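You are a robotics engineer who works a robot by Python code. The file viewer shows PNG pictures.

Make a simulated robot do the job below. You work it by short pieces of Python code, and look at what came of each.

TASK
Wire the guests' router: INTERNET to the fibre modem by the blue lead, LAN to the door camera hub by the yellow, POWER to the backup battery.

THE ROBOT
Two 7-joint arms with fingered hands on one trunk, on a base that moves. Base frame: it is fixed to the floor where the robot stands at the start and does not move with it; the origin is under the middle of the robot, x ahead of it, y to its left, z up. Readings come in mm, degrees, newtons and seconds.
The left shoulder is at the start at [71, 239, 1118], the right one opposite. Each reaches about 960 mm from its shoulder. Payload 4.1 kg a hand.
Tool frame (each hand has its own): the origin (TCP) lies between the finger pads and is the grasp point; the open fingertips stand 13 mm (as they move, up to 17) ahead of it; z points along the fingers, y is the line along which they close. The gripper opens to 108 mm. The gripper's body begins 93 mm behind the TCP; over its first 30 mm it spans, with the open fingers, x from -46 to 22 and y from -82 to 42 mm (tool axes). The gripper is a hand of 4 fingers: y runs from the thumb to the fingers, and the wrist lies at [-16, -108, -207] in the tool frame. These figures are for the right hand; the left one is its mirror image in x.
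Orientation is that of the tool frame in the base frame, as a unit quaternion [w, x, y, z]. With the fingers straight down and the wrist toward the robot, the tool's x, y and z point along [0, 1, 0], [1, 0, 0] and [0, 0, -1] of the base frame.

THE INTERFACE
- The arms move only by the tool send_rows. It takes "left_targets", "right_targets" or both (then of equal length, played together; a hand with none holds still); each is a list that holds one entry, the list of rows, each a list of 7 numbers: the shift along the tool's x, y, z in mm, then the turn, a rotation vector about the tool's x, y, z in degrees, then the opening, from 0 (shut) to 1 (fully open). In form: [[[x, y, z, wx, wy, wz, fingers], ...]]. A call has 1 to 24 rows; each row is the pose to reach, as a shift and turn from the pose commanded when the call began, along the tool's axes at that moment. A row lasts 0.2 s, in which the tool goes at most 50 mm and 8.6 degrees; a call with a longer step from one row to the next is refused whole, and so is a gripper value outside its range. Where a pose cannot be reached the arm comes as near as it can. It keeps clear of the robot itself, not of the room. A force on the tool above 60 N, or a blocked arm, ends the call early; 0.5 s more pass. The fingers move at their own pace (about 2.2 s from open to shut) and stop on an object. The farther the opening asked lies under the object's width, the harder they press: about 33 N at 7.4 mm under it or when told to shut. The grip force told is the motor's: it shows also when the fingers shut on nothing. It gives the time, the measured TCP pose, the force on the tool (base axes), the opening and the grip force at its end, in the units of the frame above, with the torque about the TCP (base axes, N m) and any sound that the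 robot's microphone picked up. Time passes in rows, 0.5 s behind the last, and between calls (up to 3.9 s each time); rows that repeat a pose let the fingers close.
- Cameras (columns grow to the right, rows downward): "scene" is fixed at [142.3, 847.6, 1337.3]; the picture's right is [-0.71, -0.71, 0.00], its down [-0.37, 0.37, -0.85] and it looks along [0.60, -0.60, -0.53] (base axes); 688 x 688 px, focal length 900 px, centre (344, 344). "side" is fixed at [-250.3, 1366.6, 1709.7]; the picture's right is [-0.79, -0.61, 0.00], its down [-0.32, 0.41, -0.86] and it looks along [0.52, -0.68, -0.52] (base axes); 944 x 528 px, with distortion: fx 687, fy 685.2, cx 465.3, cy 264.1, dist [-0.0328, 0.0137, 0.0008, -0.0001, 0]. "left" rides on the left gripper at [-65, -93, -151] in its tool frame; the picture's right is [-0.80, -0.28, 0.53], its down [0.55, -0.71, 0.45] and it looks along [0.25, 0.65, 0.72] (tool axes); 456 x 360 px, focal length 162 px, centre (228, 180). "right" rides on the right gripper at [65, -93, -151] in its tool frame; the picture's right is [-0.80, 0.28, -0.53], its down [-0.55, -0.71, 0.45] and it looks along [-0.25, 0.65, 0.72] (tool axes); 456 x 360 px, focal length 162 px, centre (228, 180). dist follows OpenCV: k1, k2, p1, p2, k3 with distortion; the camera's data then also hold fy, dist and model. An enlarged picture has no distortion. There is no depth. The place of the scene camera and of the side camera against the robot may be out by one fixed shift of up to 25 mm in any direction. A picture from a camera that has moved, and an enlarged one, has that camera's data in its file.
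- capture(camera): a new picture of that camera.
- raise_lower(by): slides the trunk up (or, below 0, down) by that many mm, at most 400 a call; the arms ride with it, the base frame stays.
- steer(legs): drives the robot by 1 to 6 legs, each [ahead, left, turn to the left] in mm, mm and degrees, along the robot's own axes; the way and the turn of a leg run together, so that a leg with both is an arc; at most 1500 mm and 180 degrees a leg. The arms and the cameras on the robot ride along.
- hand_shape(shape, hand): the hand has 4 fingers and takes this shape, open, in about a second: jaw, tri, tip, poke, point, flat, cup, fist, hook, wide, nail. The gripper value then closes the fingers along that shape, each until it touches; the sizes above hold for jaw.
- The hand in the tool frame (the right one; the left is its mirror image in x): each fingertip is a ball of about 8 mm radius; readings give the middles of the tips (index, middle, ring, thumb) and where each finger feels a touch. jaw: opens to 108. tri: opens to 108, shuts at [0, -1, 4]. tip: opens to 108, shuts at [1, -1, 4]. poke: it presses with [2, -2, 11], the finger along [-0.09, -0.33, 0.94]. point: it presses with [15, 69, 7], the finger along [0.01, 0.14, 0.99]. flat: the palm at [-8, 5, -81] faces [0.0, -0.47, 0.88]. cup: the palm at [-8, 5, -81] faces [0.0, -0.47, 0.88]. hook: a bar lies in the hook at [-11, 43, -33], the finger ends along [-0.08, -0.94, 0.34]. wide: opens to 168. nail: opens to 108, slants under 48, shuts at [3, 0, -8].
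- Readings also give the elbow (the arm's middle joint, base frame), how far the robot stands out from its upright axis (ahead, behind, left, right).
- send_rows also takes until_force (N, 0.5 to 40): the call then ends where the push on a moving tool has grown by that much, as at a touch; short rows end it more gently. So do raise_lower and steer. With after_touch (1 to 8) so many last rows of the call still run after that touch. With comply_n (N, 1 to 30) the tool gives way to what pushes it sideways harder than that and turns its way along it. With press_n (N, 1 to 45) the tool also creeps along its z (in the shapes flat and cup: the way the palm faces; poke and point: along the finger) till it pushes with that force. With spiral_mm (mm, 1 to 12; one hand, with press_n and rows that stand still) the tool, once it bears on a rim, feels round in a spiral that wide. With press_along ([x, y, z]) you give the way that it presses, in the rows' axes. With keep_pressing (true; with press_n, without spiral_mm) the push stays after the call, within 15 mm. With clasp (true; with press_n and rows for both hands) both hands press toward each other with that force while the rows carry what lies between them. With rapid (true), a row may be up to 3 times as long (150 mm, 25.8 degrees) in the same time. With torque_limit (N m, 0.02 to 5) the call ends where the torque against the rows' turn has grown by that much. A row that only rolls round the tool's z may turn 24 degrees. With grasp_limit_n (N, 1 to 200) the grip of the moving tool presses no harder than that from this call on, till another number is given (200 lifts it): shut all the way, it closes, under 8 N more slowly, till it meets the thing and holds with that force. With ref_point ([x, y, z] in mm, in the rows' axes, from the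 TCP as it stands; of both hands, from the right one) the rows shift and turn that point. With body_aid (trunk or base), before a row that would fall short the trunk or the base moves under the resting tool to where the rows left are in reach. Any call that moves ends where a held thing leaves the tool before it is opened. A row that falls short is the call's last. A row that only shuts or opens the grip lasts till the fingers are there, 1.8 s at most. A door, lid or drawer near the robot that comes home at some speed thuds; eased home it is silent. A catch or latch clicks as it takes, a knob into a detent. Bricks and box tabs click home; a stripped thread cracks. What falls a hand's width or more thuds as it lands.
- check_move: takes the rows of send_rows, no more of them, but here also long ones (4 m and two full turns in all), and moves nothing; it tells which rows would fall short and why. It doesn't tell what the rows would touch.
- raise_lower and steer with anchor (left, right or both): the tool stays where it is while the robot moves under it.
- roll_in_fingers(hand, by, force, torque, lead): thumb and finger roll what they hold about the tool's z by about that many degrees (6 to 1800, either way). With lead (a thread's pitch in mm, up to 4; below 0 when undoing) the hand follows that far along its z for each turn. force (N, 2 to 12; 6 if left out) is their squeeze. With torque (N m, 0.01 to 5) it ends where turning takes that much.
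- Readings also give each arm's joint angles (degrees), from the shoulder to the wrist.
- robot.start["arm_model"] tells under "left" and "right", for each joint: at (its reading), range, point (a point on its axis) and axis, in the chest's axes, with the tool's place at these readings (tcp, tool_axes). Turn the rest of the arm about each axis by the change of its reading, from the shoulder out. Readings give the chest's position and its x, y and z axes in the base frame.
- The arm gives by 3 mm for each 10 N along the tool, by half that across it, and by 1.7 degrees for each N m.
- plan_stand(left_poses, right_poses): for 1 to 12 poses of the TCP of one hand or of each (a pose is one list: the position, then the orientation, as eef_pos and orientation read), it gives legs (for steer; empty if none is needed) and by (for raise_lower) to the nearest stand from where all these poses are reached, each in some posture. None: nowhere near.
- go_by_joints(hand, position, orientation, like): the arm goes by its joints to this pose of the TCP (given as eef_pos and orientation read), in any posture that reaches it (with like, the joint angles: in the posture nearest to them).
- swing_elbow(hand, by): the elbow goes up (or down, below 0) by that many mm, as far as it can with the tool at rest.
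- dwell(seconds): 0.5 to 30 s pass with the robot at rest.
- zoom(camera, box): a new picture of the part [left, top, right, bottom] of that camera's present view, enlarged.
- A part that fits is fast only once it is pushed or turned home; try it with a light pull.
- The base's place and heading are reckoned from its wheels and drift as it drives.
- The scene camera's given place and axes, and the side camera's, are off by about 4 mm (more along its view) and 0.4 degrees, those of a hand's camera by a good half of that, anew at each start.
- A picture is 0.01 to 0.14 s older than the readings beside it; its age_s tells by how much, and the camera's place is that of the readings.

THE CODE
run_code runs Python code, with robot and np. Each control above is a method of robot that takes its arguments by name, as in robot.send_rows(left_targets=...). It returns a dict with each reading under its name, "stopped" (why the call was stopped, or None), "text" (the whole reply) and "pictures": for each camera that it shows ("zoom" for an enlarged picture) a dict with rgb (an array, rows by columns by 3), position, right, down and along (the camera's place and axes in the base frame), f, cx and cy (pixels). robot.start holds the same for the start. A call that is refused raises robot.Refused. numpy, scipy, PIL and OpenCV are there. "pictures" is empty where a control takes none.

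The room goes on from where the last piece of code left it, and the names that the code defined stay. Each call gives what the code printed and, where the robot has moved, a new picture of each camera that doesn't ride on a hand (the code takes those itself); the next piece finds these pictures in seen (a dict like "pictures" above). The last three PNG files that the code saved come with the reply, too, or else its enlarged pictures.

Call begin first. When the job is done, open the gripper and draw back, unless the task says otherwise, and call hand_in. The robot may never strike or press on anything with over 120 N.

Request:
begin()

```text
The code runs in /workdir/runs/start0.
clock: 0.0
left_eef_pos: [462.3, 480.3, 1079.4]
left_orientation: [-0.001, 0.707, 0.707, -0.001]
left_force: [-0.2, -0.2, 0.4]
left_moment: [-0.02, 0.02, 0.0]
left_width: 107.5
left_finger_force: 0.1
left_shape: jaw
left_fingertips: [[-10.0, 60.7, 4.2], [10.0, 61.8, 4.2], [28.0, 61.6, 0.3], [7.2, -60.9, 1.6]]
left_joint angles: [3.4, 81.5, 32.9, 131.9, 83.4, -94.1, 37.8]
left_elbow: [106.4, 622.0, 1083.8]
right_eef_pos: [561.4, -19.4, 1026.1]
right_orientation: [0.001, 0.707, 0.707, -0.002]
right_force: [-0.1, -0.7, 0.0]
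right_moment: [0.0, 0.01, 0.0]
right_width: 107.7
right_finger_force: 0.1
right_shape: jaw
right_fingertips: [[8.7, 61.0, 4.2], [-10.5, 62.3, 3.7], [-28.2, 61.5, 0.8], [-7.1, -61.2, 1.8]]
right_joint angles: [92.9, 44.9, -62.9, 108.8, -112.9, 94.0, -99.2]
right_elbow: [440.8, -370.3, 1216.5]
trunk travel left (down, up): [-625.0, 315.0]
robot x, y, heading: [-4.0, 4.0, -0.1]
stands out: [644.0, 289.0, 698.0, 433.0]
chest position: [4.2, 1.3, 1117.8]
chest axes: [[1.0, 0.0, -0.0033], [0.0, 1.0, -0.0017], [0.0033, 0.0017, 1.0]]
at 0 s; pictures: scene, side
```

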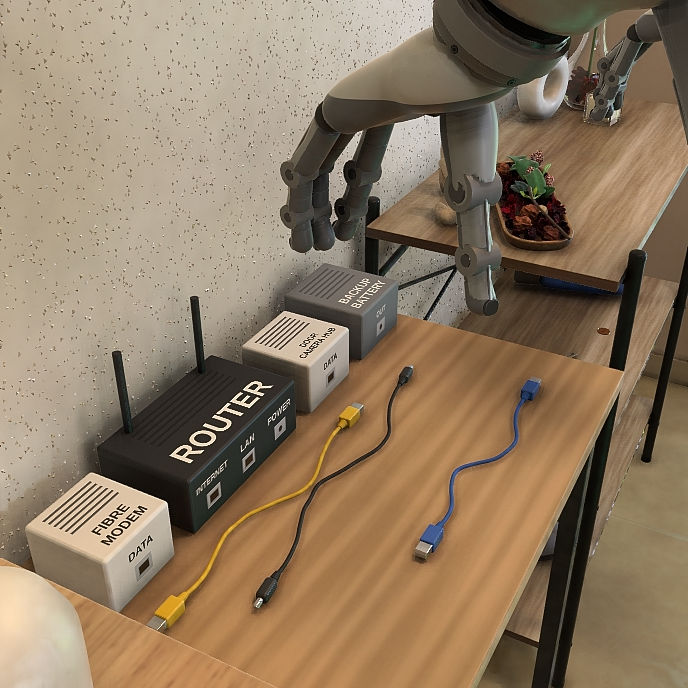

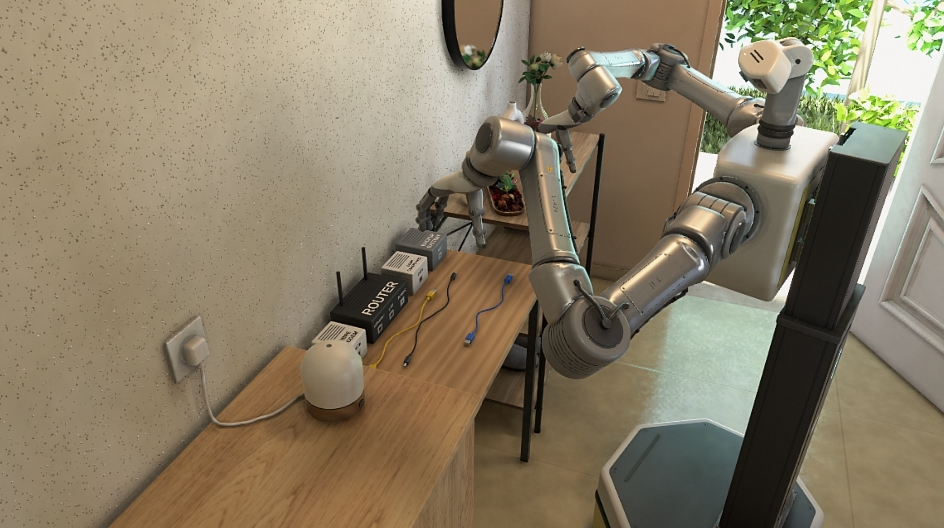

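```python
import json
from PIL import Image
print({k:v for k,v in robot.start.items() if k not in('pictures','text')})
for k,p in robot.start['pictures'].items():
    print(k,{a:b for a,b in p.items() if a!='rgb'})
def save(p,name):
    Image.fromarray(np.asarray(p['rgb']).astype(np.uint8)).save(name)
r=robot.capture(camera='left'); save(r['pictures']['left'],'l.png'); print({a:b for a,b in r['pictures']['left'].items() if a!='rgb'})
r=robot.capture(camera='right'); save(r['pictures']['right'],'r.png')
r=robot.zoom(camera='scene',box=[0,250,420,670]); save(r['pictures']['zoom'],'z.png');print({a:b for a,b in r['pictures']['zoom'].items() if a!='rgb'})
```

```text
{'stopped': None, 'clock': 0.0, 'left_eef_pos': [462.3, 480.3, 1079.4], 'left_orientation': [-0.001, 0.707, 0.707, -0.001], 'left_force': [-0.2, -0.2, 0.4], 'left_moment': [-0.02, 0.02, 0.0], 'left_width': 107.5, 'left_finger_force': 0.1, 'left_shape': 'jaw', 'left_fingertips': [[-10.0, 60.7, 4.2], [10.0, 61.8, 4.2], [28.0, 61.6, 0.3], [7.2, -60.9, 1.6]], 'left_joint angles': [3.4, 81.5, 32.9, 131.9, 83.4, -94.1, 37.8], 'left_elbow': [106.4, 622.0, 1083.8], 'right_eef_pos': [561.4, -19.4, 1026.1], 'right_orientation': [0.001, 0.707, 0.707, -0.002], 'right_force': [-0.1, -0.7, 0.0], 'right_moment': [0.0, 0.01, 0.0], 'right_width': 107.7, 'right_finger_force': 0.1, 'right_shape': 'jaw', 'right_fingertips': [[8.7, 61.0, 4.2], [-10.5, 62.3, 3.7], [-28.2, 61.5, 0.8], [-7.1, -61.2, 1.8]], 'right_joint angles': [92.9, 44.9, -62.9, 108.8, -112.9, 94.0, -99.2], 'right_elbow': [440.8, -370.3, 1216.5], 'trunk travel left (down, up)': [-625.0, 315.0], 'robot x, y, heading': [-4.0, 4.0, -0.1], 'stands out': [644.0, 289.0, 698.0, 433.0], 'chest position': [4.2, 1.3, 1117.8], 'chest axes': [[1.0, 0.0, -0.0033], [0.0, 1.0, -0.0017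], [0.0033, 0.0017, 1.0]], 'arm_model': {'left': {'at': [3.4, 81.53, 32.88, 131.88, 83.39, -94.12, 37.79], 'range': [[-66.0, 170.0], [-23.0, 147.0], [-147.0, 147.0], [2.0, 144.0], [-164.0, 164.0], [-115.0, 115.0], [-172.0, 172.0]], 'point': [[66.3, 163.8, 0.8], [67.6, 237.4, 1.0], [70.6, 351.0, -15.7], [103.0, 618.1, -36.0], [182.3, 578.0, 29.3], [345.1, 492.0, 173.4], [378.4, 492.2, 129.6]], 'axis': [[0.001, -0.9549, -0.2971], [0.9981, -0.0176, 0.0599], [-0.0261, -0.9891, 0.1448], [0.5894, -0.1322, -0.7969], [-0.5837, 0.6123, -0.5333], [-0.4869, -0.7895, -0.3737], [-0.6062, -0.0026, 0.7953]], 'slides': [False, False, False, False, False, False, False], 'tcp': [454.4, 476.5, -33.0], 'tool_axes': [[-0.0005, 1.0, 0.0028], [1.0, 0.0005, 0.0055], [0.0055, 0.0028, -1.0]]}, 'right': {'at': [92.92, 44.93, -62.87, 108.79, -112.86, 94.01, -99.21], 'range': [[-66.0, 170.0], [-23.0, 147.0], [-147.0, 147.0], [2.0, 144.0], [-164.0, 164.0], [-115.0, 115.0], [-172.0, 172.0]], 'point': [[66.3, -167.5, 0.2], [87.9, -234.4, 22.0], [189.4, -284.0, 43.0], [438.4, -371.5, 99.2], [477.7, -271.3, 123.2], [445.5, -39.8, 118.9], [478.8, -39.7, 75.1]], 'axis': [[-0.001, -0.9558, 0.2939], [0.0541, -0.2936, -0.9544], [0.8833, -0.4316, 0.1828], [-0.2605, -0.1277, 0.957], [0.0844, 0.9844, 0.1544], [-0.785, 0.1611, -0.5982], [0.6063, 0.0018, -0.7952]], 'slides': [False, False, False, False, False, False, False], 'tcp': [554.8, -23.2, -87.4], 'tool_axes': [[-0.0002, 1.0, 0.002], [1.0, 0.0002, 0.0057], [0.0057, 0.002, -1.0]]}}}
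scene {'position': array([ 142.3,  847.6, 1337.3]), 'right': array([-0.708 , -0.7062,  0.    ]), 'down': array([-0.3721,  0.373 , -0.8499]), 'along': array([ 0.6002, -0.6018, -0.5269]), 'f': 900.3, 'cx': 344.0, 'cy': 344.0, 'age_s': 0.077}
right {'position': array([ 468.6,   44.8, 1178.9]), 'right': array([ 0.2833, -0.7978,  0.5323]), 'down': array([-0.7063, -0.5489, -0.4468]), 'along': array([ 0.6487, -0.2494, -0.719 ]), 'f': 161.6, 'cx': 228.0, 'cy': 180.0, 'age_s': 0.022}
left {'position': array([ 367.3,  415.2, 1230.4]), 'right': array([-0.2827, -0.7973, -0.5334]), 'down': array([-0.7054,  0.5496, -0.4477]), 'along': array([ 0.6501,  0.2497, -0.7177]), 'f': 161.6, 'cx': 228.0, 'cy': 180.0, 'age_s': 0.017}
side {'position': array([-250.3, 1366.6, 1709.7]), 'right': array([-0.7928, -0.6094,  0.    ]), 'down': array([-0.3154,  0.4103, -0.8557]), 'along': array([ 0.5215, -0.6784, -0.5175]), 'f': 687.0, 'cx': 465.3, 'cy': 264.1, 'fy': 685.2, 'dist': array([-0.0328,  0.0137,  0.0008, -0.0001,  0.    ]), 'model': 'radial', 'age_s': 0.092}
{'position': array([ 367.3,  415.2, 1230.4]), 'right': array([-0.2827, -0.7973, -0.5334]), 'down': array([-0.7054,  0.5496, -0.4477]), 'along': array([ 0.6501,  0.2497, -0.7177]), 'f': 161.6, 'cx': 228.0, 'cy': 180.0, 'age_s': 0.017}
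{'position': array([ 142.3,  847.6, 1337.3]), 'right': array([-0.708 , -0.7062,  0.    ]), 'down': array([-0.3721,  0.373 , -0.8499]), 'along': array([ 0.6002, -0.6018, -0.5269]), 'f': 1474.8, 'cx': 563.5, 'cy': 154.0, 'age_s': 0.077}
at 0 s; pictures: l.png, r.png, z.png
```

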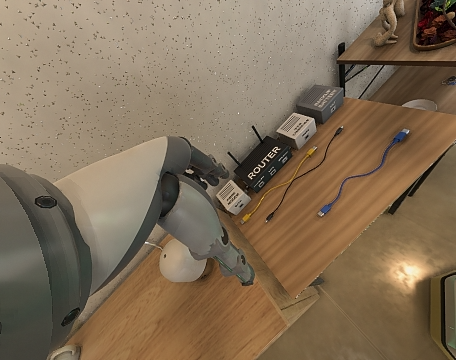

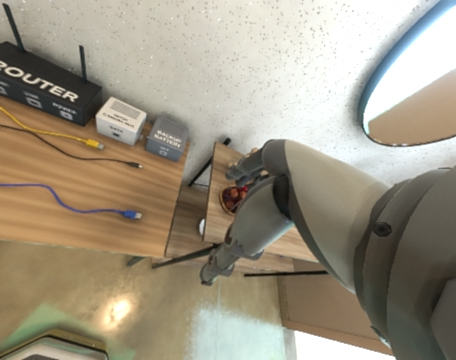

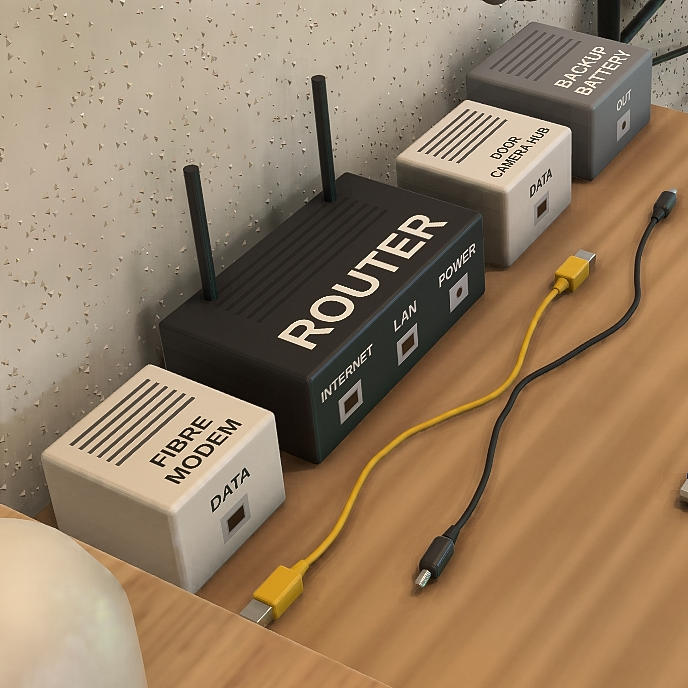

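```python
Z={}
def zoom(cam,box,name=None):
    r=robot.zoom(camera=cam,box=box); p=r['pictures']['zoom']
    if name: save(p,name); Z[name]=p
    return p
zoom('scene',[120,540,240,660],'z1.png')
zoom('scene',[180,390,310,520],'z2.png')
zoom('scene',[300,300,430,430],'z3.png')
```

```text
at 0 s; pictures: z1.png, z2.png, z3.png
```

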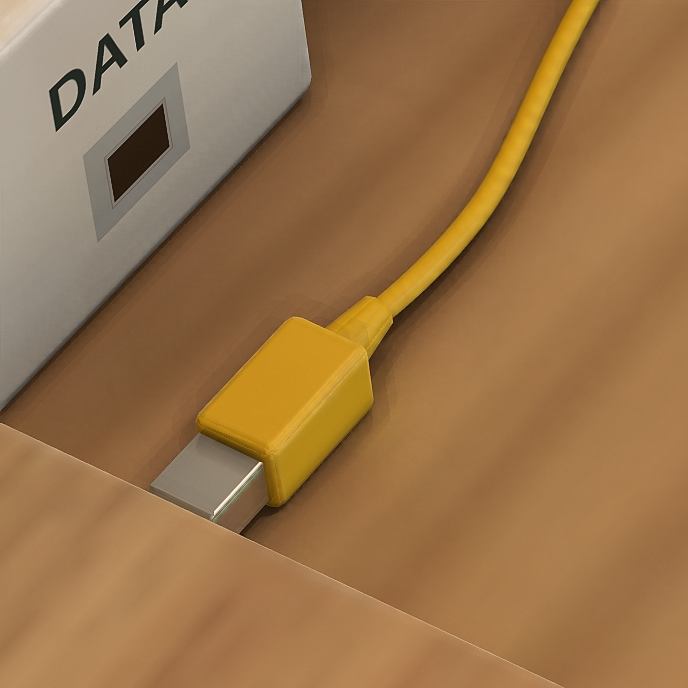

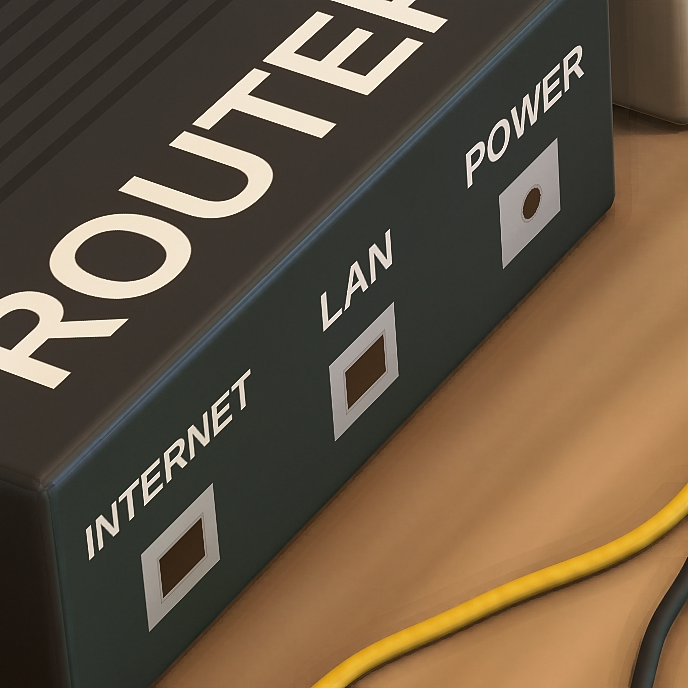

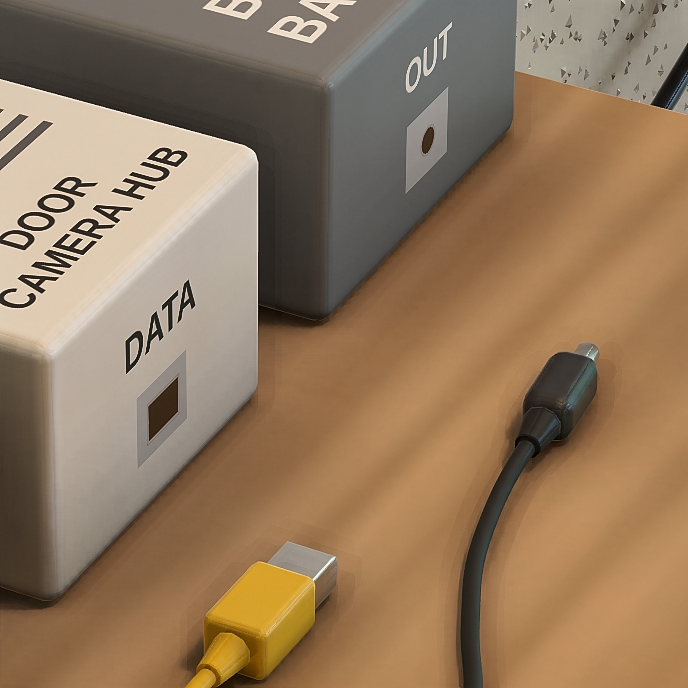

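```python
zoom('scene',[390,490,480,580],'z4.png')
zoom('scene',[485,350,575,440],'z5.png')
zoom('scene',[225,545,315,635],'z6.png')
```

```text
at 0 s; pictures: z4.png, z5.png, z6.png
```

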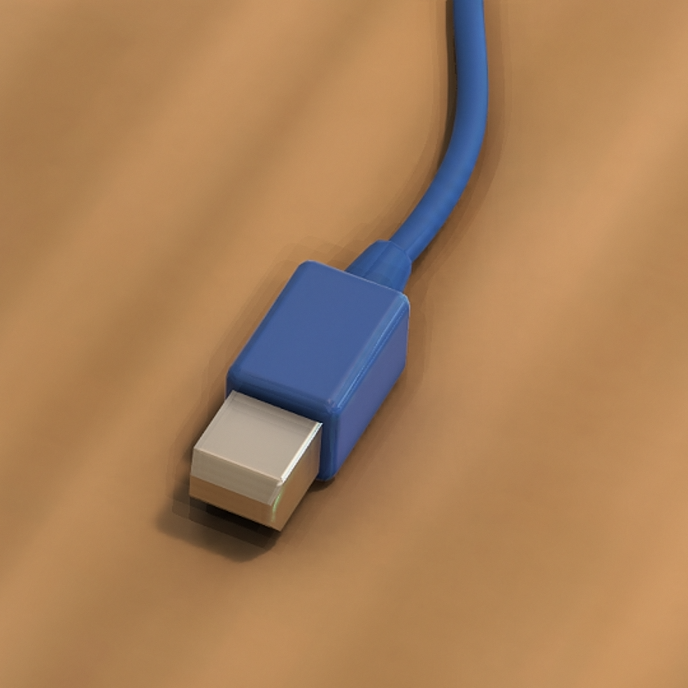

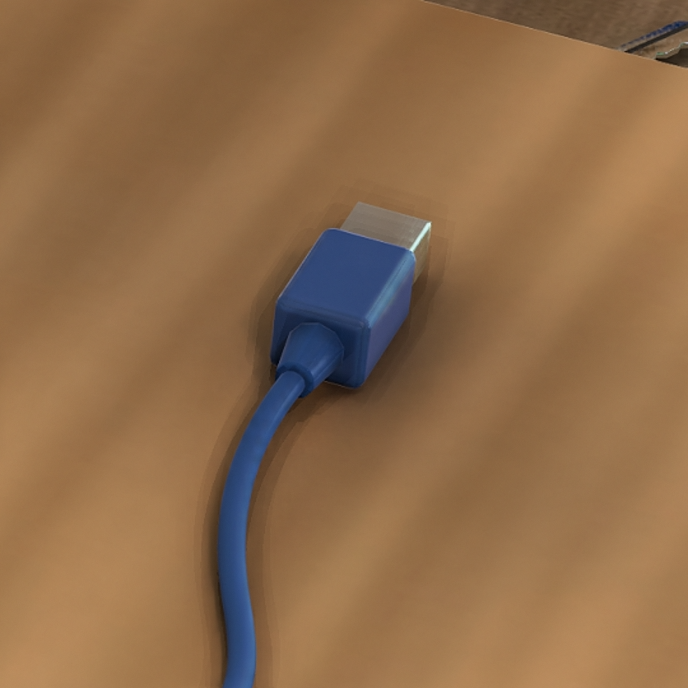

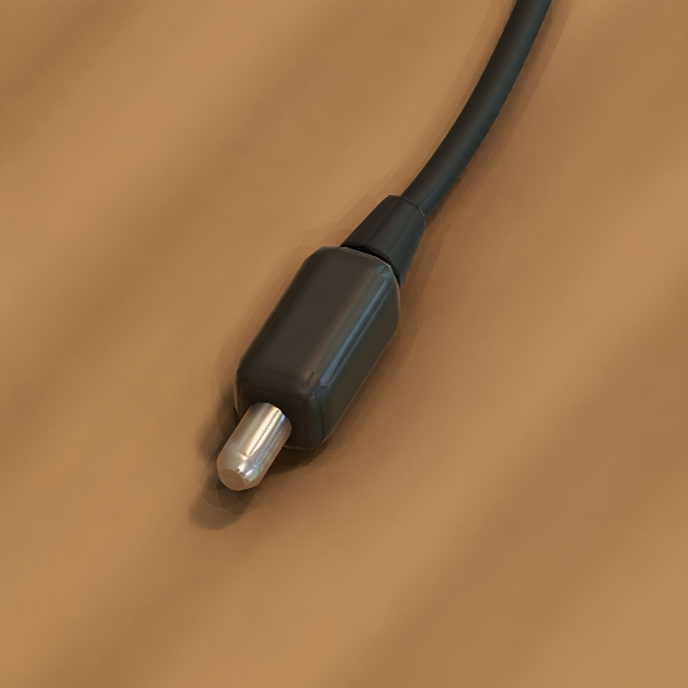

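```python
zoom('left',[210,130,310,230],'a1.png')
zoom('left',[270,80,360,170],'a2.png')
zoom('right',[0,40,200,240],'a3.png')
for k in ['a1.png','a2.png','a3.png']: print({a:b for a,b in Z[k].items() if a!='rgb'},Z[k]['rgb'].shape)
```

```text
{'position': array([ 367.3,  415.2, 1230.4]), 'right': array([-0.2827, -0.7973, -0.5334]), 'down': array([-0.7054,  0.5496, -0.4477]), 'along': array([ 0.6501,  0.2497, -0.7177]), 'f': 581.8, 'cx': 112.8, 'cy': 180.0, 'age_s': 0.017} (360, 456, 3)
{'position': array([ 367.3,  415.2, 1230.4]), 'right': array([-0.2827, -0.7973, -0.5334]), 'down': array([-0.7054,  0.5496, -0.4477]), 'along': array([ 0.6501,  0.2497, -0.7177]), 'f': 646.4, 'cx': -120.0, 'cy': 400.0, 'age_s': 0.017} (360, 456, 3)
{'position': array([ 468.6,   44.8, 1178.9]), 'right': array([ 0.2833, -0.7978,  0.5323]), 'down': array([-0.7063, -0.5489, -0.4468]), 'along': array([ 0.6487, -0.2494, -0.719 ]), 'f': 290.9, 'cx': 410.4, 'cy': 252.0, 'age_s': 0.022} (360, 456, 3)
at 0 s; pictures: a1.png, a2.png, a3.png
```

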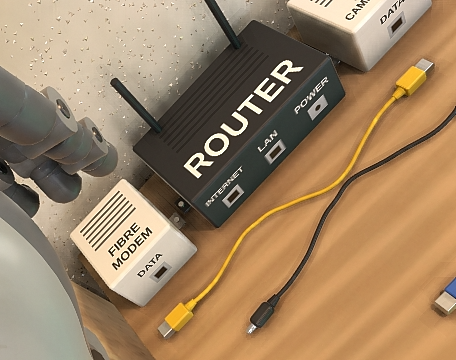

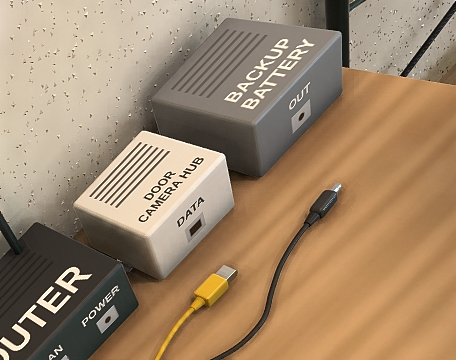

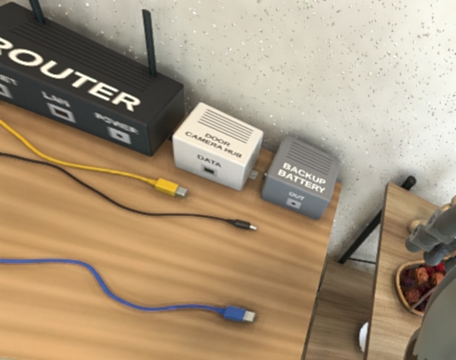

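```python
from scipy.spatial.transform import Rotation as Rot
def ray(p,u,v):
    d=np.array(p['along'])+np.array(p['right'])*(u-p['cx'])/p['f']+np.array(p['down'])*(v-p['cy'])/p['f']
    return np.array(p['position'],float),d/np.linalg.norm(d)
def tri(rays):
    A=np.zeros((3,3));b=np.zeros(3)
    for o,d in rays:
        M=np.eye(3)-np.outer(d,d);A+=M;b+=M@o
    x=np.linalg.solve(A,b)
    return x,[round(float(np.linalg.norm((np.eye(3)-np.outer(d,d))@(x-o))),1) for o,d in rays]
def proj(p,X):
    d=np.array(X,float)-p['position'];z=d@p['along']
    return np.array([p['cx']+p['f']*(d@p['right'])/z,p['cy']+p['f']*(d@p['down'])/z])
def onplane(p,u,v,ax,val):
    o,d=ray(p,u,v);return o+d*(val-o[ax])/d[ax]
np.set_printoptions(precision=1,suppress=True)
pts={'power':[('a1.png',319,108),('a3.png',120,134),('z2.png',531,202)],
'lan':[('a1.png',275,152),('a3.png',62,113),('z2.png',365,371)],
'inet':[('a1.png',234,197),('z2.png',182,557)],
'modem':[('a1.png',160,272),('z1.png',139,154)],
'hub':[('a2.png',195,228),('a3.png',209,170),('z3.png',163,409)],
'bat':[('a2.png',301,117),('a3.png',293,203),('z3.png',428,140)],
'blk2tip':[('a2.png',340,186),('a3.png',257,228),('z3.png',592,347)],
'y2':[('a2.png',212,289),('a3.png',167,187),('z3.png',262,612)],
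}
for k,v in pts.items():
    R=[ray(Z[n],u,w) for n,u,w in v]
    print(k,'all',tri(R), 'hands',tri(R[:2]) if len(R)>2 else None)
```

```text
power all (array([729. , 354.5, 753.2]), [5.3, 2.6, 4.8]) hands (array([733. , 357.6, 743.6]), [1.1, 1.1])
lan all (array([712.7, 411.5, 751.8]), [4.8, 3.8, 4.9]) hands (array([716.8, 415.7, 741.6]), [0.6, 0.6])
inet all (array([688.4, 471.7, 761.5]), [2.9, 2.9]) hands None
modem all (array([662.3, 570.5, 758.2]), [2.0, 2.0]) hands None
hub all (array([759.1, 250.9, 753.8]), [5.8, 3.6, 5.6]) hands (array([765.2, 253. , 741.8]), [0.4, 0.4])
bat all (array([793.7, 129.4, 755.8]), [6.2, 3.8, 6.0]) hands (array([801.5, 128.9, 742.4]), [0.6, 0.6])
blk2tip all (array([725.8, 147.6, 737.1]), [7.1, 3.4, 5.9]) hands (array([733. , 147.5, 722. ]), [0.1, 0.1])
y2 all (array([706.8, 272.8, 738. ]), [5.6, 3.8, 5.3]) hands (array([711.6, 275.1, 726.2]), [0.7, 0.7])
at 0 s; pictures: none, as the robot has not moved
```

```python
from scipy.optimize import least_squares
H={k:tri([ray(Z[n],u,w) for n,u,w in v[:2]])[0] for k,v in pts.items() if len(v)==3}
def shifted(p,s):
    q=dict(p);q['position']=np.array(p['position'])+s;return q
def res(s):
    o=[]
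    for k,X in H.items():
        n,u,w=pts[k][2];o+=list((proj(shifted(Z[n],s),X)-[u,w])/Z[n]['f']*900)
    return np.r_[o,s*0.05]
s=least_squares(res,np.zeros(3)).x;print('shift',s,res(s))
S0=s
sc=shifted(robot.start['pictures']['scene'],s)
T=716
for nm,uv in dict(tablefr=(623,372),tablefl=(478,686),tableback=(398,315),modem_bl=(120,610),modem_br=(174,556),router_bl=(193,533),router_br=(296,428),hub_bl=(310,413),hub_br=(349,374),bat_bl=(360,360),bat_br=(396,324)).items():
    print(nm,onplane(sc,*uv,2,T))
z4=shifted(Z['z4.png'],s)
top=[onplane(z4,*uv,2,T+13) for uv in [(305,260),(410,293),(335,412),(226,380)]]
print(top,[np.linalg.norm(top[i]-top[i-1]) for i in range(4)])
top=[onplane(z4,*uv,2,T+11) for uv in [(233,391),(322,424),(281,484),(193,450)]]
print(top,[np.linalg.norm(top[i]-top[i-1]) for i in range(4)])
L=robot.start['pictures']['left']
# sideboard edge: side & left & scene
for z in [730,750,770,790]:
    print(z,onplane(sc,35,573,2,z),onplane(sc,275,686,2,z),onplane(L,222,235,2,z),onplane(L,288,318,2,z))
zoom('left',[130,180,330,360],'a4.png')
zoom('side',[250,200,600,500],'a5.png')
```

```text
shift [  5.8   2.  -18.7] [ 0.5 -1.2 -0.5  0.1 -0.4 -0.1  0.1 -0.2 -0.3  1.2  0.6  0.3  0.3  0.1
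 -0.9]
tablefr [550.2 -31.5 716. ]
tablefl [398.8 448.7 716. ]
tableback [835.4  58.  716. ]
modem_bl [664.3 604.9 716. ]
modem_br [683.8 534.1 716. ]
router_bl [695.6 503.5 716. ]
router_br [747.8 323.4 716. ]
hub_bl [757.2 293.3 716. ]
hub_br [781.8 205.6 716. ]
bat_bl [794.1 173.9 716. ]
bat_br [821.4  77.5 716. ]
[array([535.8, 346.5, 729. ]), array([523. , 341.8, 729. ]), array([516.4, 363.9, 729. ]), array([529.1, 369. , 729. ])] [np.float64(23.55883397909029), np.float64(13.652402535115503), np.float64(23.059587930263707), np.float64(13.761854028966416)]
[array([528.6, 368.2, 727. ]), array([517.4, 364.9, 727. ]), array([514.4, 376. , 727. ]), array([525.5, 379.1, 727. ])] [np.float64(11.297130005342279), np.float64(11.67141497638395), np.float64(11.443010874881052), np.float64(11.517855392201898)]
730 [741.1 640.  730. ] [503.5 568.4 730. ] [614.8 689.7 730. ] [345.2 578.3 730. ]
750 [720.9 647.2 750. ] [491.4 577.9 750. ] [604.9 678.7 750. ] [346.1 571.8 750. ]
770 [700.8 654.3 770. ] [479.4 587.5 770. ] [595.  667.7 770. ] [347.  565.2 770. ]
790 [680.6 661.4 790. ] [467.3 597.  790. ] [585.1 656.8 790. ] [347.9 558.7 790. ]
at 0 s; pictures: a4.png, a5.png
```

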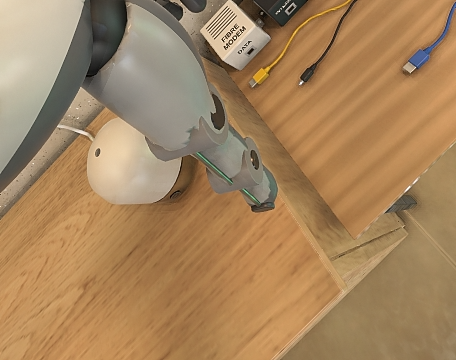

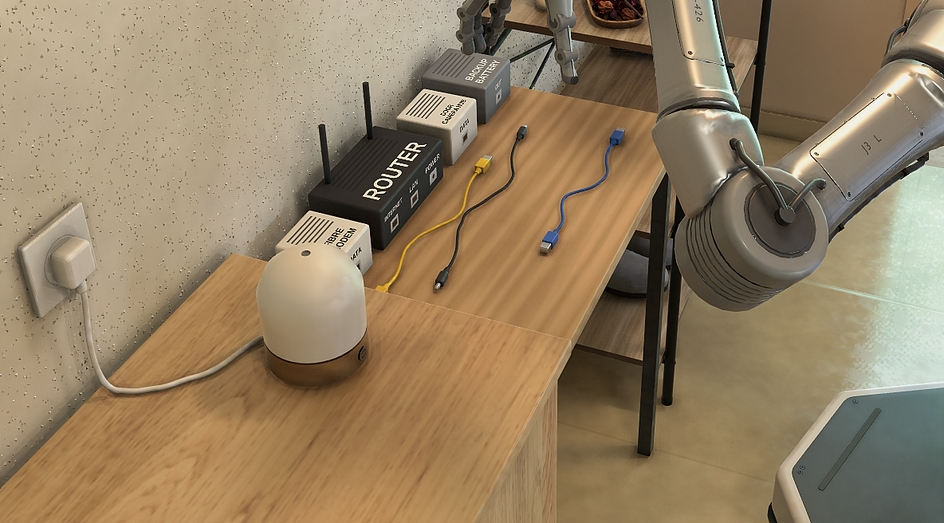

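```python
def show(r,h='left'):
    print(h,'t',r['clock'],'pos',r[h+'_eef_pos'],'q',r[h+'_orientation'],'F',r[h+'_force'],'M',r[h+'_moment'],'w',r[h+'_width'],'g',r[h+'_finger_force'],'stop',r['stopped'])
r=robot.hand_shape(shape='tip',hand='left');print(r['text'])
for o in [0.3,0.13]:
    r=robot.send_rows(left_targets=[[[0,0,0,0,0,0,o]]*2]);print(r['left_width'],r['left_fingertips'])
zoom('scene',[250,0,600,350],'s1.png')
r=robot.hand_shape(shape='nail',hand='left');print(r['left_width'],r['left_fingertips'])
for o in [0.3,0.2,0.13,0.1]:
    r=robot.send_rows(left_targets=[[[0,0,0,0,0,0,o]]*2]);print(r['left_width'],r['left_fingertips'])
zoom('scene',[250,0,600,350],'s2.png')
r=robot.capture(camera='left'); save(r['pictures']['left'],'l.png')
```

```text
clock: 0.9
left_eef_pos: [462.1, 479.9, 1079.2]
left_orientation: [0.0, 0.707, 0.707, -0.001]
left_force: [0.1, 0.0, 0.0]
left_moment: [0.0, 0.01, 0.02]
left_width: 103.8
left_finger_force: 0.1
left_shape: tip
left_fingertips: [[-1.3, 59.6, 3.7], [9.3, -4.5, -45.8], [28.0, -8.6, -57.0], [7.2, -60.9, 1.6]]
left_joint angles: [3.4, 81.5, 32.9, 131.9, 83.4, -94.1, 37.9]
left_elbow: [106.4, 622.0, 1083.8]
right_eef_pos: [561.1, -19.8, 1026.3]
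right_orientation: [0.001, 0.707, 0.707, -0.002]
right_force: [-0.3, -0.4, 0.3]
right_moment: [0.02, 0.02, 0.02]
right_width: 107.7
right_finger_force: 0.1
right_shape: jaw
right_fingertips: [[8.7, 61.0, 4.2], [-10.5, 62.3, 3.7], [-28.2, 61.5, 0.8], [-7.1, -61.2, 1.8]]
right_joint angles: [92.9, 45.0, -62.9, 108.8, -112.8, 94.1, -99.3]
right_elbow: [441.8, -371.2, 1217.1]
trunk travel left (down, up): [-625.0, 315.0]
robot x, y, heading: [-4.0, 4.0, -0.1]
stands out: [643.0, 289.0, 698.0, 433.0]
chest position: [4.2, 1.3, 1117.8]
chest axes: [[1.0, 0.0, -0.0033], [0.0, 1.0, -0.0016], [0.0033, 0.0016, 1.0]]
29.5 [[-0.8, 23.0, 5.1], [10.1, -4.2, -51.5], [27.0, -7.7, -58.5], [2.0, -24.2, 2.4]]
12.8 [[-0.1, 13.8, 5.5], [9.9, -4.2, -51.3], [26.8, -7.7, -60.3], [0.5, -14.8, 3.6]]
104.8 [[-1.2, 61.0, 3.6], [10.0, -4.3, -52.1], [26.8, -7.7, -60.3], [7.0, -59.6, 2.4]]
31.9 [[-1.5, 23.1, -7.4], [9.2, -4.2, -51.0], [26.8, -7.7, -60.3], [0.7, -22.5, -8.3]]
21.2 [[-2.2, 18.3, -7.2], [9.2, -4.2, -51.0], [27.4, -7.9, -58.9], [-0.1, -19.0, -8.8]]
14.5 [[-2.2, 15.0, -6.9], [9.2, -4.2, -51.0], [26.9, -7.4, -59.7], [-0.7, -16.4, -8.8]]
11.0 [[-2.8, 13.0, -8.5], [9.2, -4.2, -51.0], [26.9, -7.4, -59.7], [-0.7, -12.9, -9.1]]
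at 12 s; pictures: scene, side, s1.png, s2.png, l.png
```

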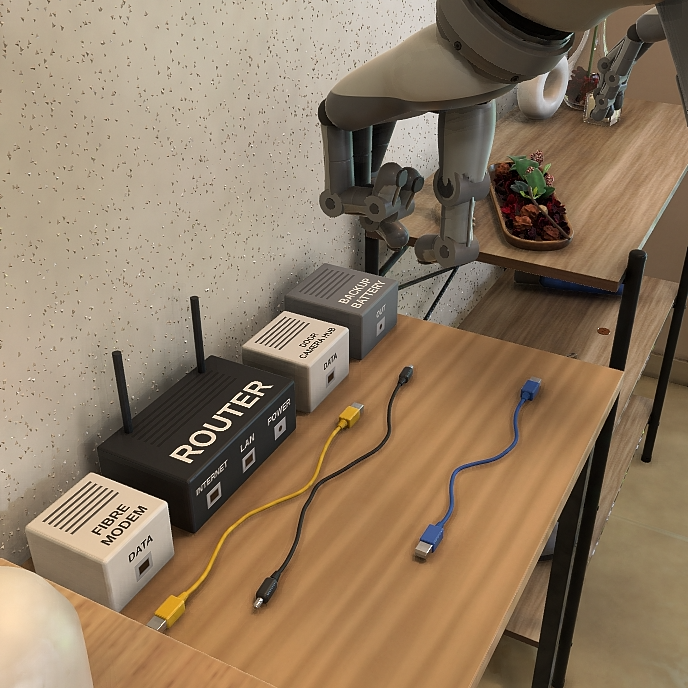

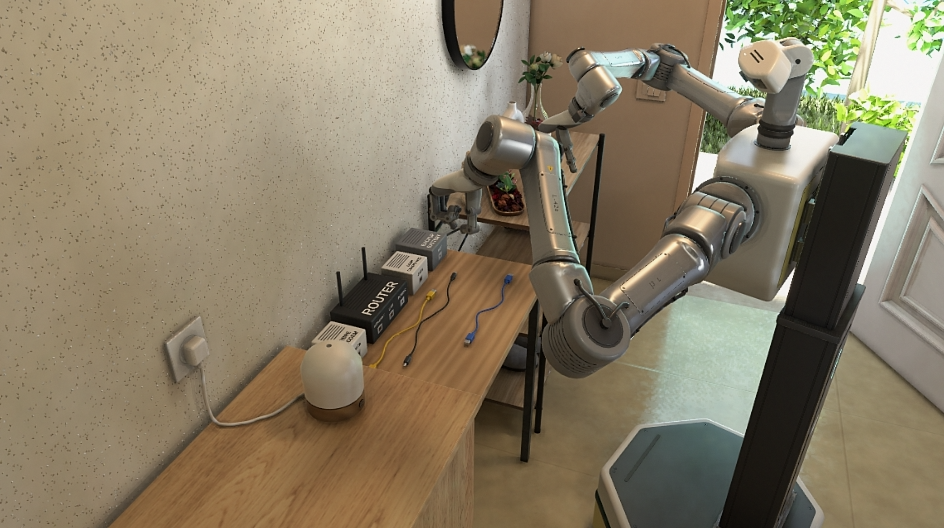

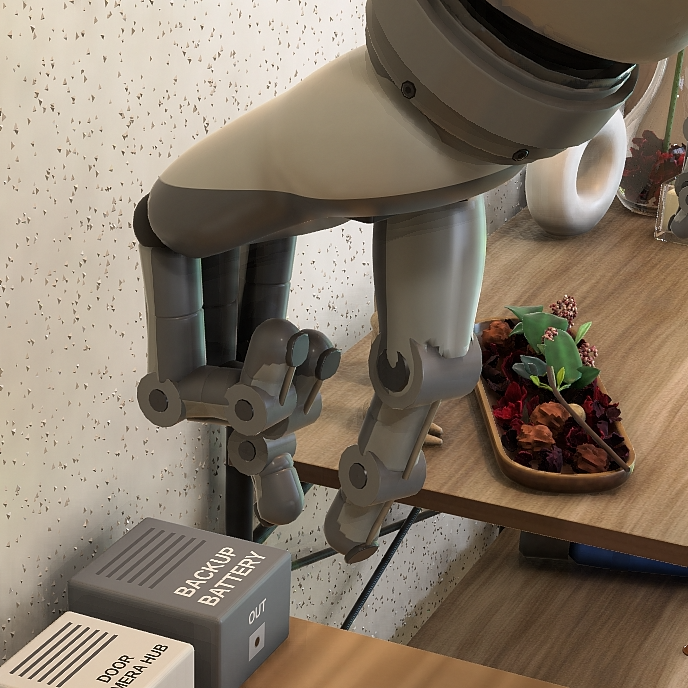

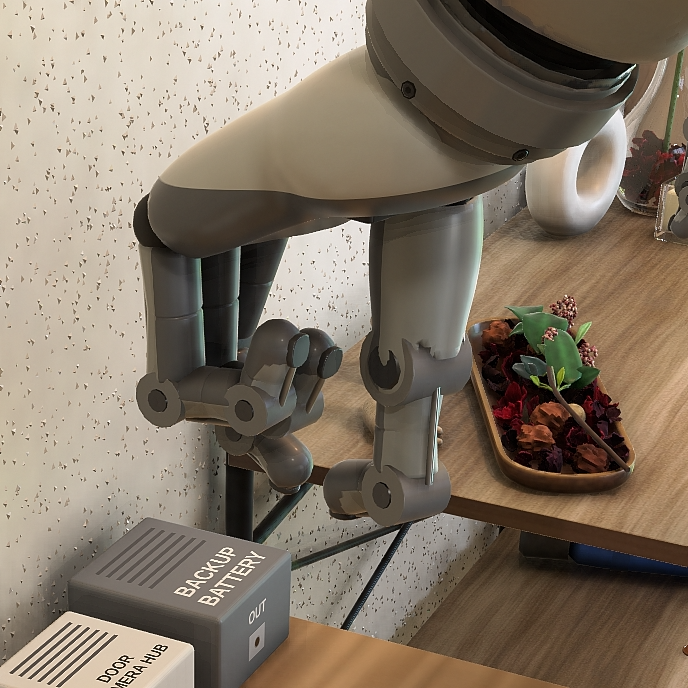

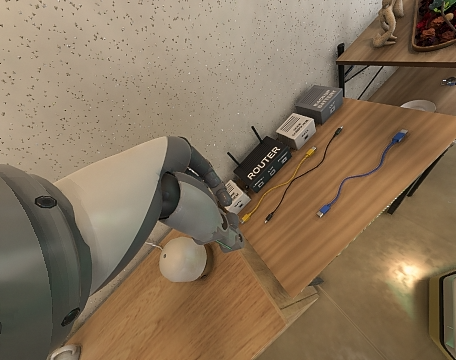

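```python
TH=np.radians(16.5)
U=np.array([np.cos(TH),np.sin(TH),0]);V=np.array([-np.sin(TH),np.cos(TH),0]);W=np.array([0,0,1.])
RT=np.c_[U,V,W]
def tf(X): return RT.T@np.array(X,float)
def bf(x): return RT@np.array(x,float)
Rr=robot.start['pictures']['right']
import cv2
side=shifted(robot.start['pictures']['side'],S0)
def ray_side(u,v):
    K=np.array([[687,0,465.3],[0,685.2,264.1],[0,0,1]]);x=cv2.undistortPoints(np.array([[[u,v]]],float),K,np.array(side['dist']))[0,0]
    d=side['along']+side['right']*x[0]+side['down']*x[1];return side['position'],d/np.linalg.norm(d)
for nm,R in dict(shelf_back=[ray(sc,366,229),ray(L,338,59),ray(Rr,215,143)],shelf_front=[ray(sc,620,283),ray(Rr,204,240)],post_top=[ray(sc,637,253),ray_side(551,216)],
   lamp_top=[ray(L,130+(97-48)/2,180+153/2),ray_side(250+(305-155.6)/1.76+0,200+253/1.76)],lamp_top2=[ray(L,173,256),ray_side(328,344)],
   ant1=[ray(sc,117,352),ray(Z['a1.png'],114,82)],ant2=[ray(sc,194,298),ray(Z['a3.png'],146,11)],
   router_top=[ray(sc,296,378),ray(Z['a1.png'],333,62)],bat_top=[ray(sc,398,283),ray(Z['a2.png'],342,33)],hub_top=[ray(sc,349,329),ray(Z['a2.png'],226,155)]).items():
    x,e=tri(R);print(nm,tf(x),e)
for k,X in H.items(): print(k,tf(X))
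save(robot.start['pictures']['left'],'l.png')
zoom('side',[380,0,680,300],'a6.png')

AM=robot.start['arm_model']
def fk(h,q):
    m=AM[h];R=np.eye(3);t=np.zeros(3);P=[];A=[]
    for i in range(7):
        a=np.array(m['axis'][i]);a=a/np.linalg.norm(a);p=np.array(m['point'][i])
        P.append(R@p+t);A.append(R@a)
        Ri=Rot.from_rotvec(a*np.radians(q[i]-m['at'][i])).as_matrix()
        t=R@(p-Ri@p)+t;R=R@Ri
    return R@np.array(m['tcp'])+t,R@np.array(m['tool_axes']).T,np.array(P),np.array(A)
print(fk('left',AM['left']['at'])[:2])
```

```text
shelf_back [ 902.5 -258.1  792.7] [3.2, 5.6, 5.7]
shelf_front [ 553.7 -256.   797. ] [1.4, 1.4]
post_top [ 540.8 -276.4  829. ] [2.5, 2.5]
lamp_top [721.2 569.3 956.6] [12.6, 12.6]
lamp_top2 [732.  554.7 925. ] [6.7, 6.7]
ant1 [900.8 255.6 875.5] [0.0, 0.0]
ant2 [902.5 135.5 873.4] [0.0, 0.0]
router_top [799.5 105.7 788.2] [2.5, 2.5]
bat_top [ 810.5 -161.7  776. ] [0.6, 0.6]
hub_top [807.4 -23.1 780.4] [0.1, 0.1]
power [804.3 134.7 743.6]
lan [805.3 195.  741.6]
hub [805.6  25.2 741.8]
bat [ 805.1 -104.1  742.4]
blk2tip [744.8 -66.7 722. ]
y2 [760.4  61.7 726.2]
(array([454.4, 476.5, -33. ]), array([[-0.,  1.,  0.],
       [ 1.,  0.,  0.],
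       [ 0.,  0., -1.]]))
at 12 s; pictures: l.png, a6.png
```

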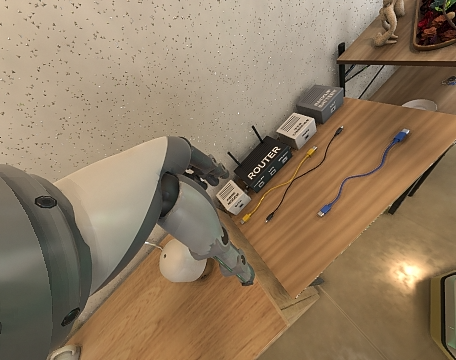

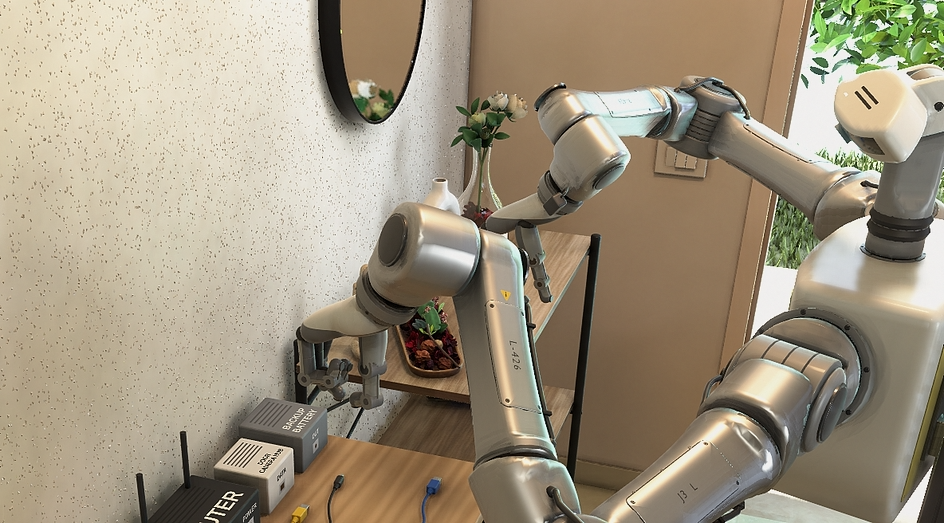

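```python
def Rz(a): return Rot.from_euler('z',a,degrees=True).as_matrix()
def toolR(h,head,tilt,fwd='index'):
    # head: plug nose heading in table frame (0 = into wall, 90 = left). returns base-frame tool axes
    n=RT@Rz(head)@np.array([1.,0,0]);t=np.radians(tilt)
    z=-W*np.cos(t)+n*np.sin(t); f=n*np.cos(t)+W*np.sin(t)
    sgn=(1 if h=='right' else -1)*(1 if fwd=='index' else -1)
    x=sgn*f;y=np.cross(z,x);return np.c_[x,y,z]
def quat(R):
    q=Rot.from_matrix(R).as_quat();return [float(q[3]),float(q[0]),float(q[1]),float(q[2])]
def qR(q): return Rot.from_quat([q[1],q[2],q[3],q[0]]).as_matrix()
def ik(h,pos,R,chest,n=30,seed=0,q0=None,reg=0.02):
    cp,cR=chest;p=cR.T@(pos-cp);Rt=cR.T@R
    rg=np.array(AM[h]['range']);rs=np.random.RandomState(seed);out=[]
    mid=rg.mean(1);hw=(rg[:,1]-rg[:,0])/2
    def f(q):
        t,Rq,_,_=fk(h,q);return np.r_[t-p,200*Rot.from_matrix(Rq@Rt.T).as_rotvec(),((q-mid)/hw)**4*1.0]
    for i in range(n):
        s=q0 if q0 is not None and i==0 else rs.uniform(rg[:,0],rg[:,1])
        s=np.clip(s,rg[:,0]+.1,rg[:,1]-.1)
        o=least_squares(f,s,bounds=(rg[:,0],rg[:,1]),max_nfev=60)
        if np.linalg.norm(o.fun[:6])<1.0:
            if all(np.abs(o.x-x).max()>15 for x in out): out.append(o.x)
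    out.sort(key=lambda q:-margin(h,q));return out
def margin(h,q):
    rg=np.array(AM[h]['range']);return float(min((q-rg[:,0]).min(),(rg[:,1]-q).min()))
def joints_w(h,q,chest):
    cp,cR=chest;return np.array([tf(cp+cR@p) for p in fk(h,q)[2]])
ch=(bf([90,130,1118]),RT)
import time
t0=time.time()
for nm,p,hd in [('modem',[785,359,745],0),('bat',[785,-104,745],0),('blueL',[610,190,728],90),('blueL_rev',[610,190,728],-90),('blueR',[610,-70,728],-90),('yelL',[755,360,728],90)]:
    S=ik('left',bf(p),toolR('left',hd,20),ch,n=12)
    print(nm)
    for q in S[:3]:print('   ',q,'m',round(margin('left',q)),'elbow',joints_w('left',q,ch)[3],'wr',joints_w('left',q,ch)[5])
print(time.time()-t0)
```

```text
modem
    [  84.9   37.2 -104.4   74.7 -115.7   82.5  -20. ] m 33 elbow [ 545.9  471.2 1130.4] wr [699.  250.9 933.9]
    [  75.7   39.1  -87.9   76.1 -127.3   91.7  -25.2] m 23 elbow [ 533.2  497.9 1084. ] wr [699.  250.9 934. ]
    [ 33.9  -6.9  -4.8  76.2 -42.1 -99.3 103.3] m 16 elbow [389.6 295.3 816.6] wr [699.1 250.8 933.9]
bat
blueL
    [  84.9   18.3  -99.2   76.6  122.5  -92.1 -105.6] m 23 elbow [ 559.4  350.5 1095. ] wr [718.2 103.9 916.9]
    [  84.1   16.7 -111.5   55.3  -53.9   93.7   51.9] m 21 elbow [ 557.4  345.5 1080.7] wr [718.2 104.1 917. ]
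blueL_rev
    [ 12.9  19.9 -39.5 123.8   6.9 -81.3  58.4] m 20 elbow [271.6 474.6 767.6] wr [501.8 275.9 916.9]
    [  73.7   49.8 -116.2  124.3    2.7  -56.3  139.6] m 20 elbow [ 497.7  568.9 1086.1] wr [501.8 276.  916.9]
    [ 25.6  37.3 -57.4 125.1  10.5 -74.2  82.4] m 19 elbow [340.9 565.1 842.6] wr [501.8 275.9 916.9]
blueR
    [ 52.7   9.6 -81.  100.   11.7 -80.  108.6] m 33 elbow [476.  353.2 890.6] wr [501.8  15.9 916.9]
    [  91.8    8.7 -101.8   89.4 -138.7   58.3  -49.3] m 25 elbow [ 552.1  275.9 1120.7] wr [501.8  16.1 916.9]
    [ 32.2  -2.6 -61.1  96.1  -3.8 -83.   81.1] m 20 elbow [369.  303.8 800.9] wr [501.8  15.9 916.9]
yelL
    [ 80.4  -1.8 113.1  28.2  63.6 106.5  -6.5] m 9 elbow [ 542.2  291.2 1038. ] wr [863.1 274.  917. ]
    [  78.3   13.8  -99.9   29.5  110.7 -107.8 -145. ] m 7 elbow [ 549.2  335.4 1042.3] wr [863.2 274.  916.9]
12.254412651062012
at 12 s; pictures: none, as the robot has not moved
```

```python
from PIL import ImageDraw
def ortho(p,z,ur=(500,840),vr=(-200,460),s=1.6,name='o.png',grid=50):
    w=int((vr[1]-vr[0])*s);h=int((ur[1]-ur[0])*s)
    vv,uu=np.meshgrid(vr[1]-np.arange(w)/s,ur[1]-np.arange(h)/s)
    X=uu[...,None]*U+vv[...,None]*V+z*W-p['position']
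    d=X@p['along'];mx=p['cx']+p['f']*(X@p['right'])/d;my=p['cy']+p['f']*(X@p['down'])/d
    im=Image.fromarray(cv2.remap(np.asarray(p['rgb']).astype(np.uint8),(mx-.5).astype('f4'),(my-.5).astype('f4'),cv2.INTER_CUBIC))
    dr=ImageDraw.Draw(im,'RGBA')
    for u in range(int(np.ceil(ur[0]/grid)*grid),int(ur[1]),grid):
        y=(ur[1]-u)*s;dr.line([0,y,w,y],fill=(255,255,255,70));dr.text((2,y),str(u),fill=(255,255,255,255))
    for v in range(int(np.ceil(vr[0]/grid)*grid),int(vr[1]),grid):
        x=(vr[1]-v)*s;dr.line([x,0,x,h],fill=(255,255,255,70));dr.text((x+2,h-12),str(v),fill=(255,255,255,255))
    if name: im.save(name)
    return im
ortho(sc,720,name='o.png')
ortho(L,720,name='o2.png')
```

```text
at 12 s; pictures: o.png, o2.png
```

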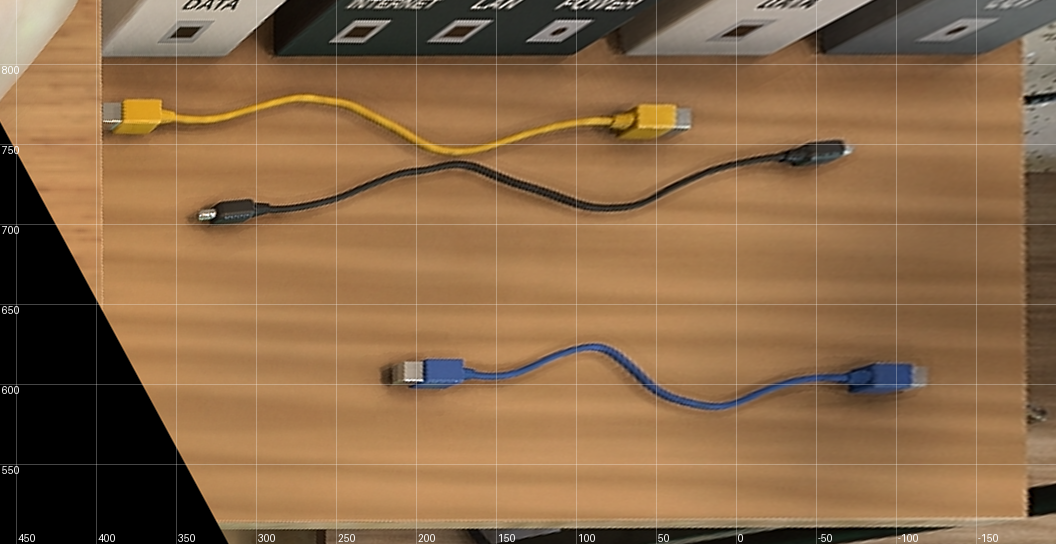

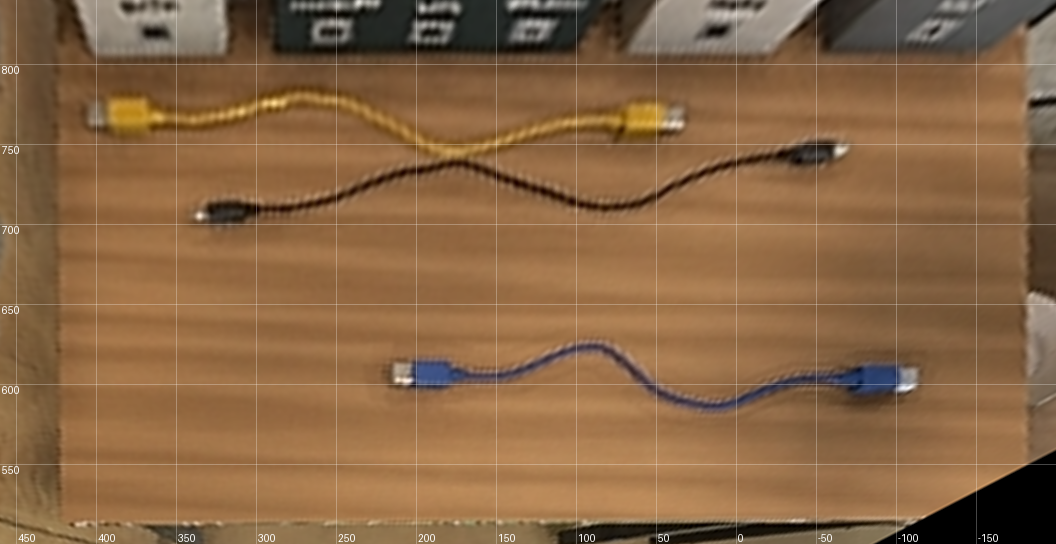

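```python
s1=shifted(Z['s1.png'],S0)
P0=np.array([462.1,479.9,1079.2]);R0=qR([0,0.7071,0.7071,0])
def tool_of(p,u,v,x):
    return R0.T@(onplane(p,u,v,1,P0[1]+x)-P0)
for nm,u,v,x in [('ringPIP',160,404,37),('ringPIP edge',137,404,37),('ringDIP',243,411,36),('ringtip',275,345,27),('thMCP',392,372,16),('thMCP edge',370,372,16),('thIP',358,474,11),('thIPedge',339,474,11),('thtip',350,535,0.5),('idxtip',279,500,0),('idxDIP',246,451,6),('ringMCP',150,225,40)]:
    print(nm,tool_of(s1,u,v,x))
r=robot.hand_shape(shape='tip',hand='left')
r=robot.send_rows(left_targets=[[[0,0,0,0,0,0,0.22]]*2]);print(r['left_width'],r['left_fingertips'])
zoom('side',[410,160,510,260],'s3.png')
zoom('scene',[300,120,500,320],'s4.png')
```

```text
ringPIP [ 37.   27.9 -36.4]
ringPIP edge [ 37.   37.6 -33.5]
ringDIP [ 36.   -4.  -43.6]
ringtip [ 27.   -7.1 -61.3]
thMCP [ 16.  -39.4 -59.5]
thMCP edge [ 16.  -31.9 -57.4]
thIP [ 11.  -25.8 -23.4]
thIPedge [ 11.  -18.8 -21.1]
thtip [  0.5 -15.6   3.6]
idxtip [ 0.  13.6  2.3]
idxDIP [  6.   22.3 -13.4]
ringMCP [ 40.   28.2 -89.7]
23.9 [[-0.1, 18.1, 3.6], [9.2, -4.2, -51.0], [26.7, -7.8, -59.9], [2.1, -18.6, 2.3]]
at 15 s; pictures: scene, side, s3.png, s4.png
```

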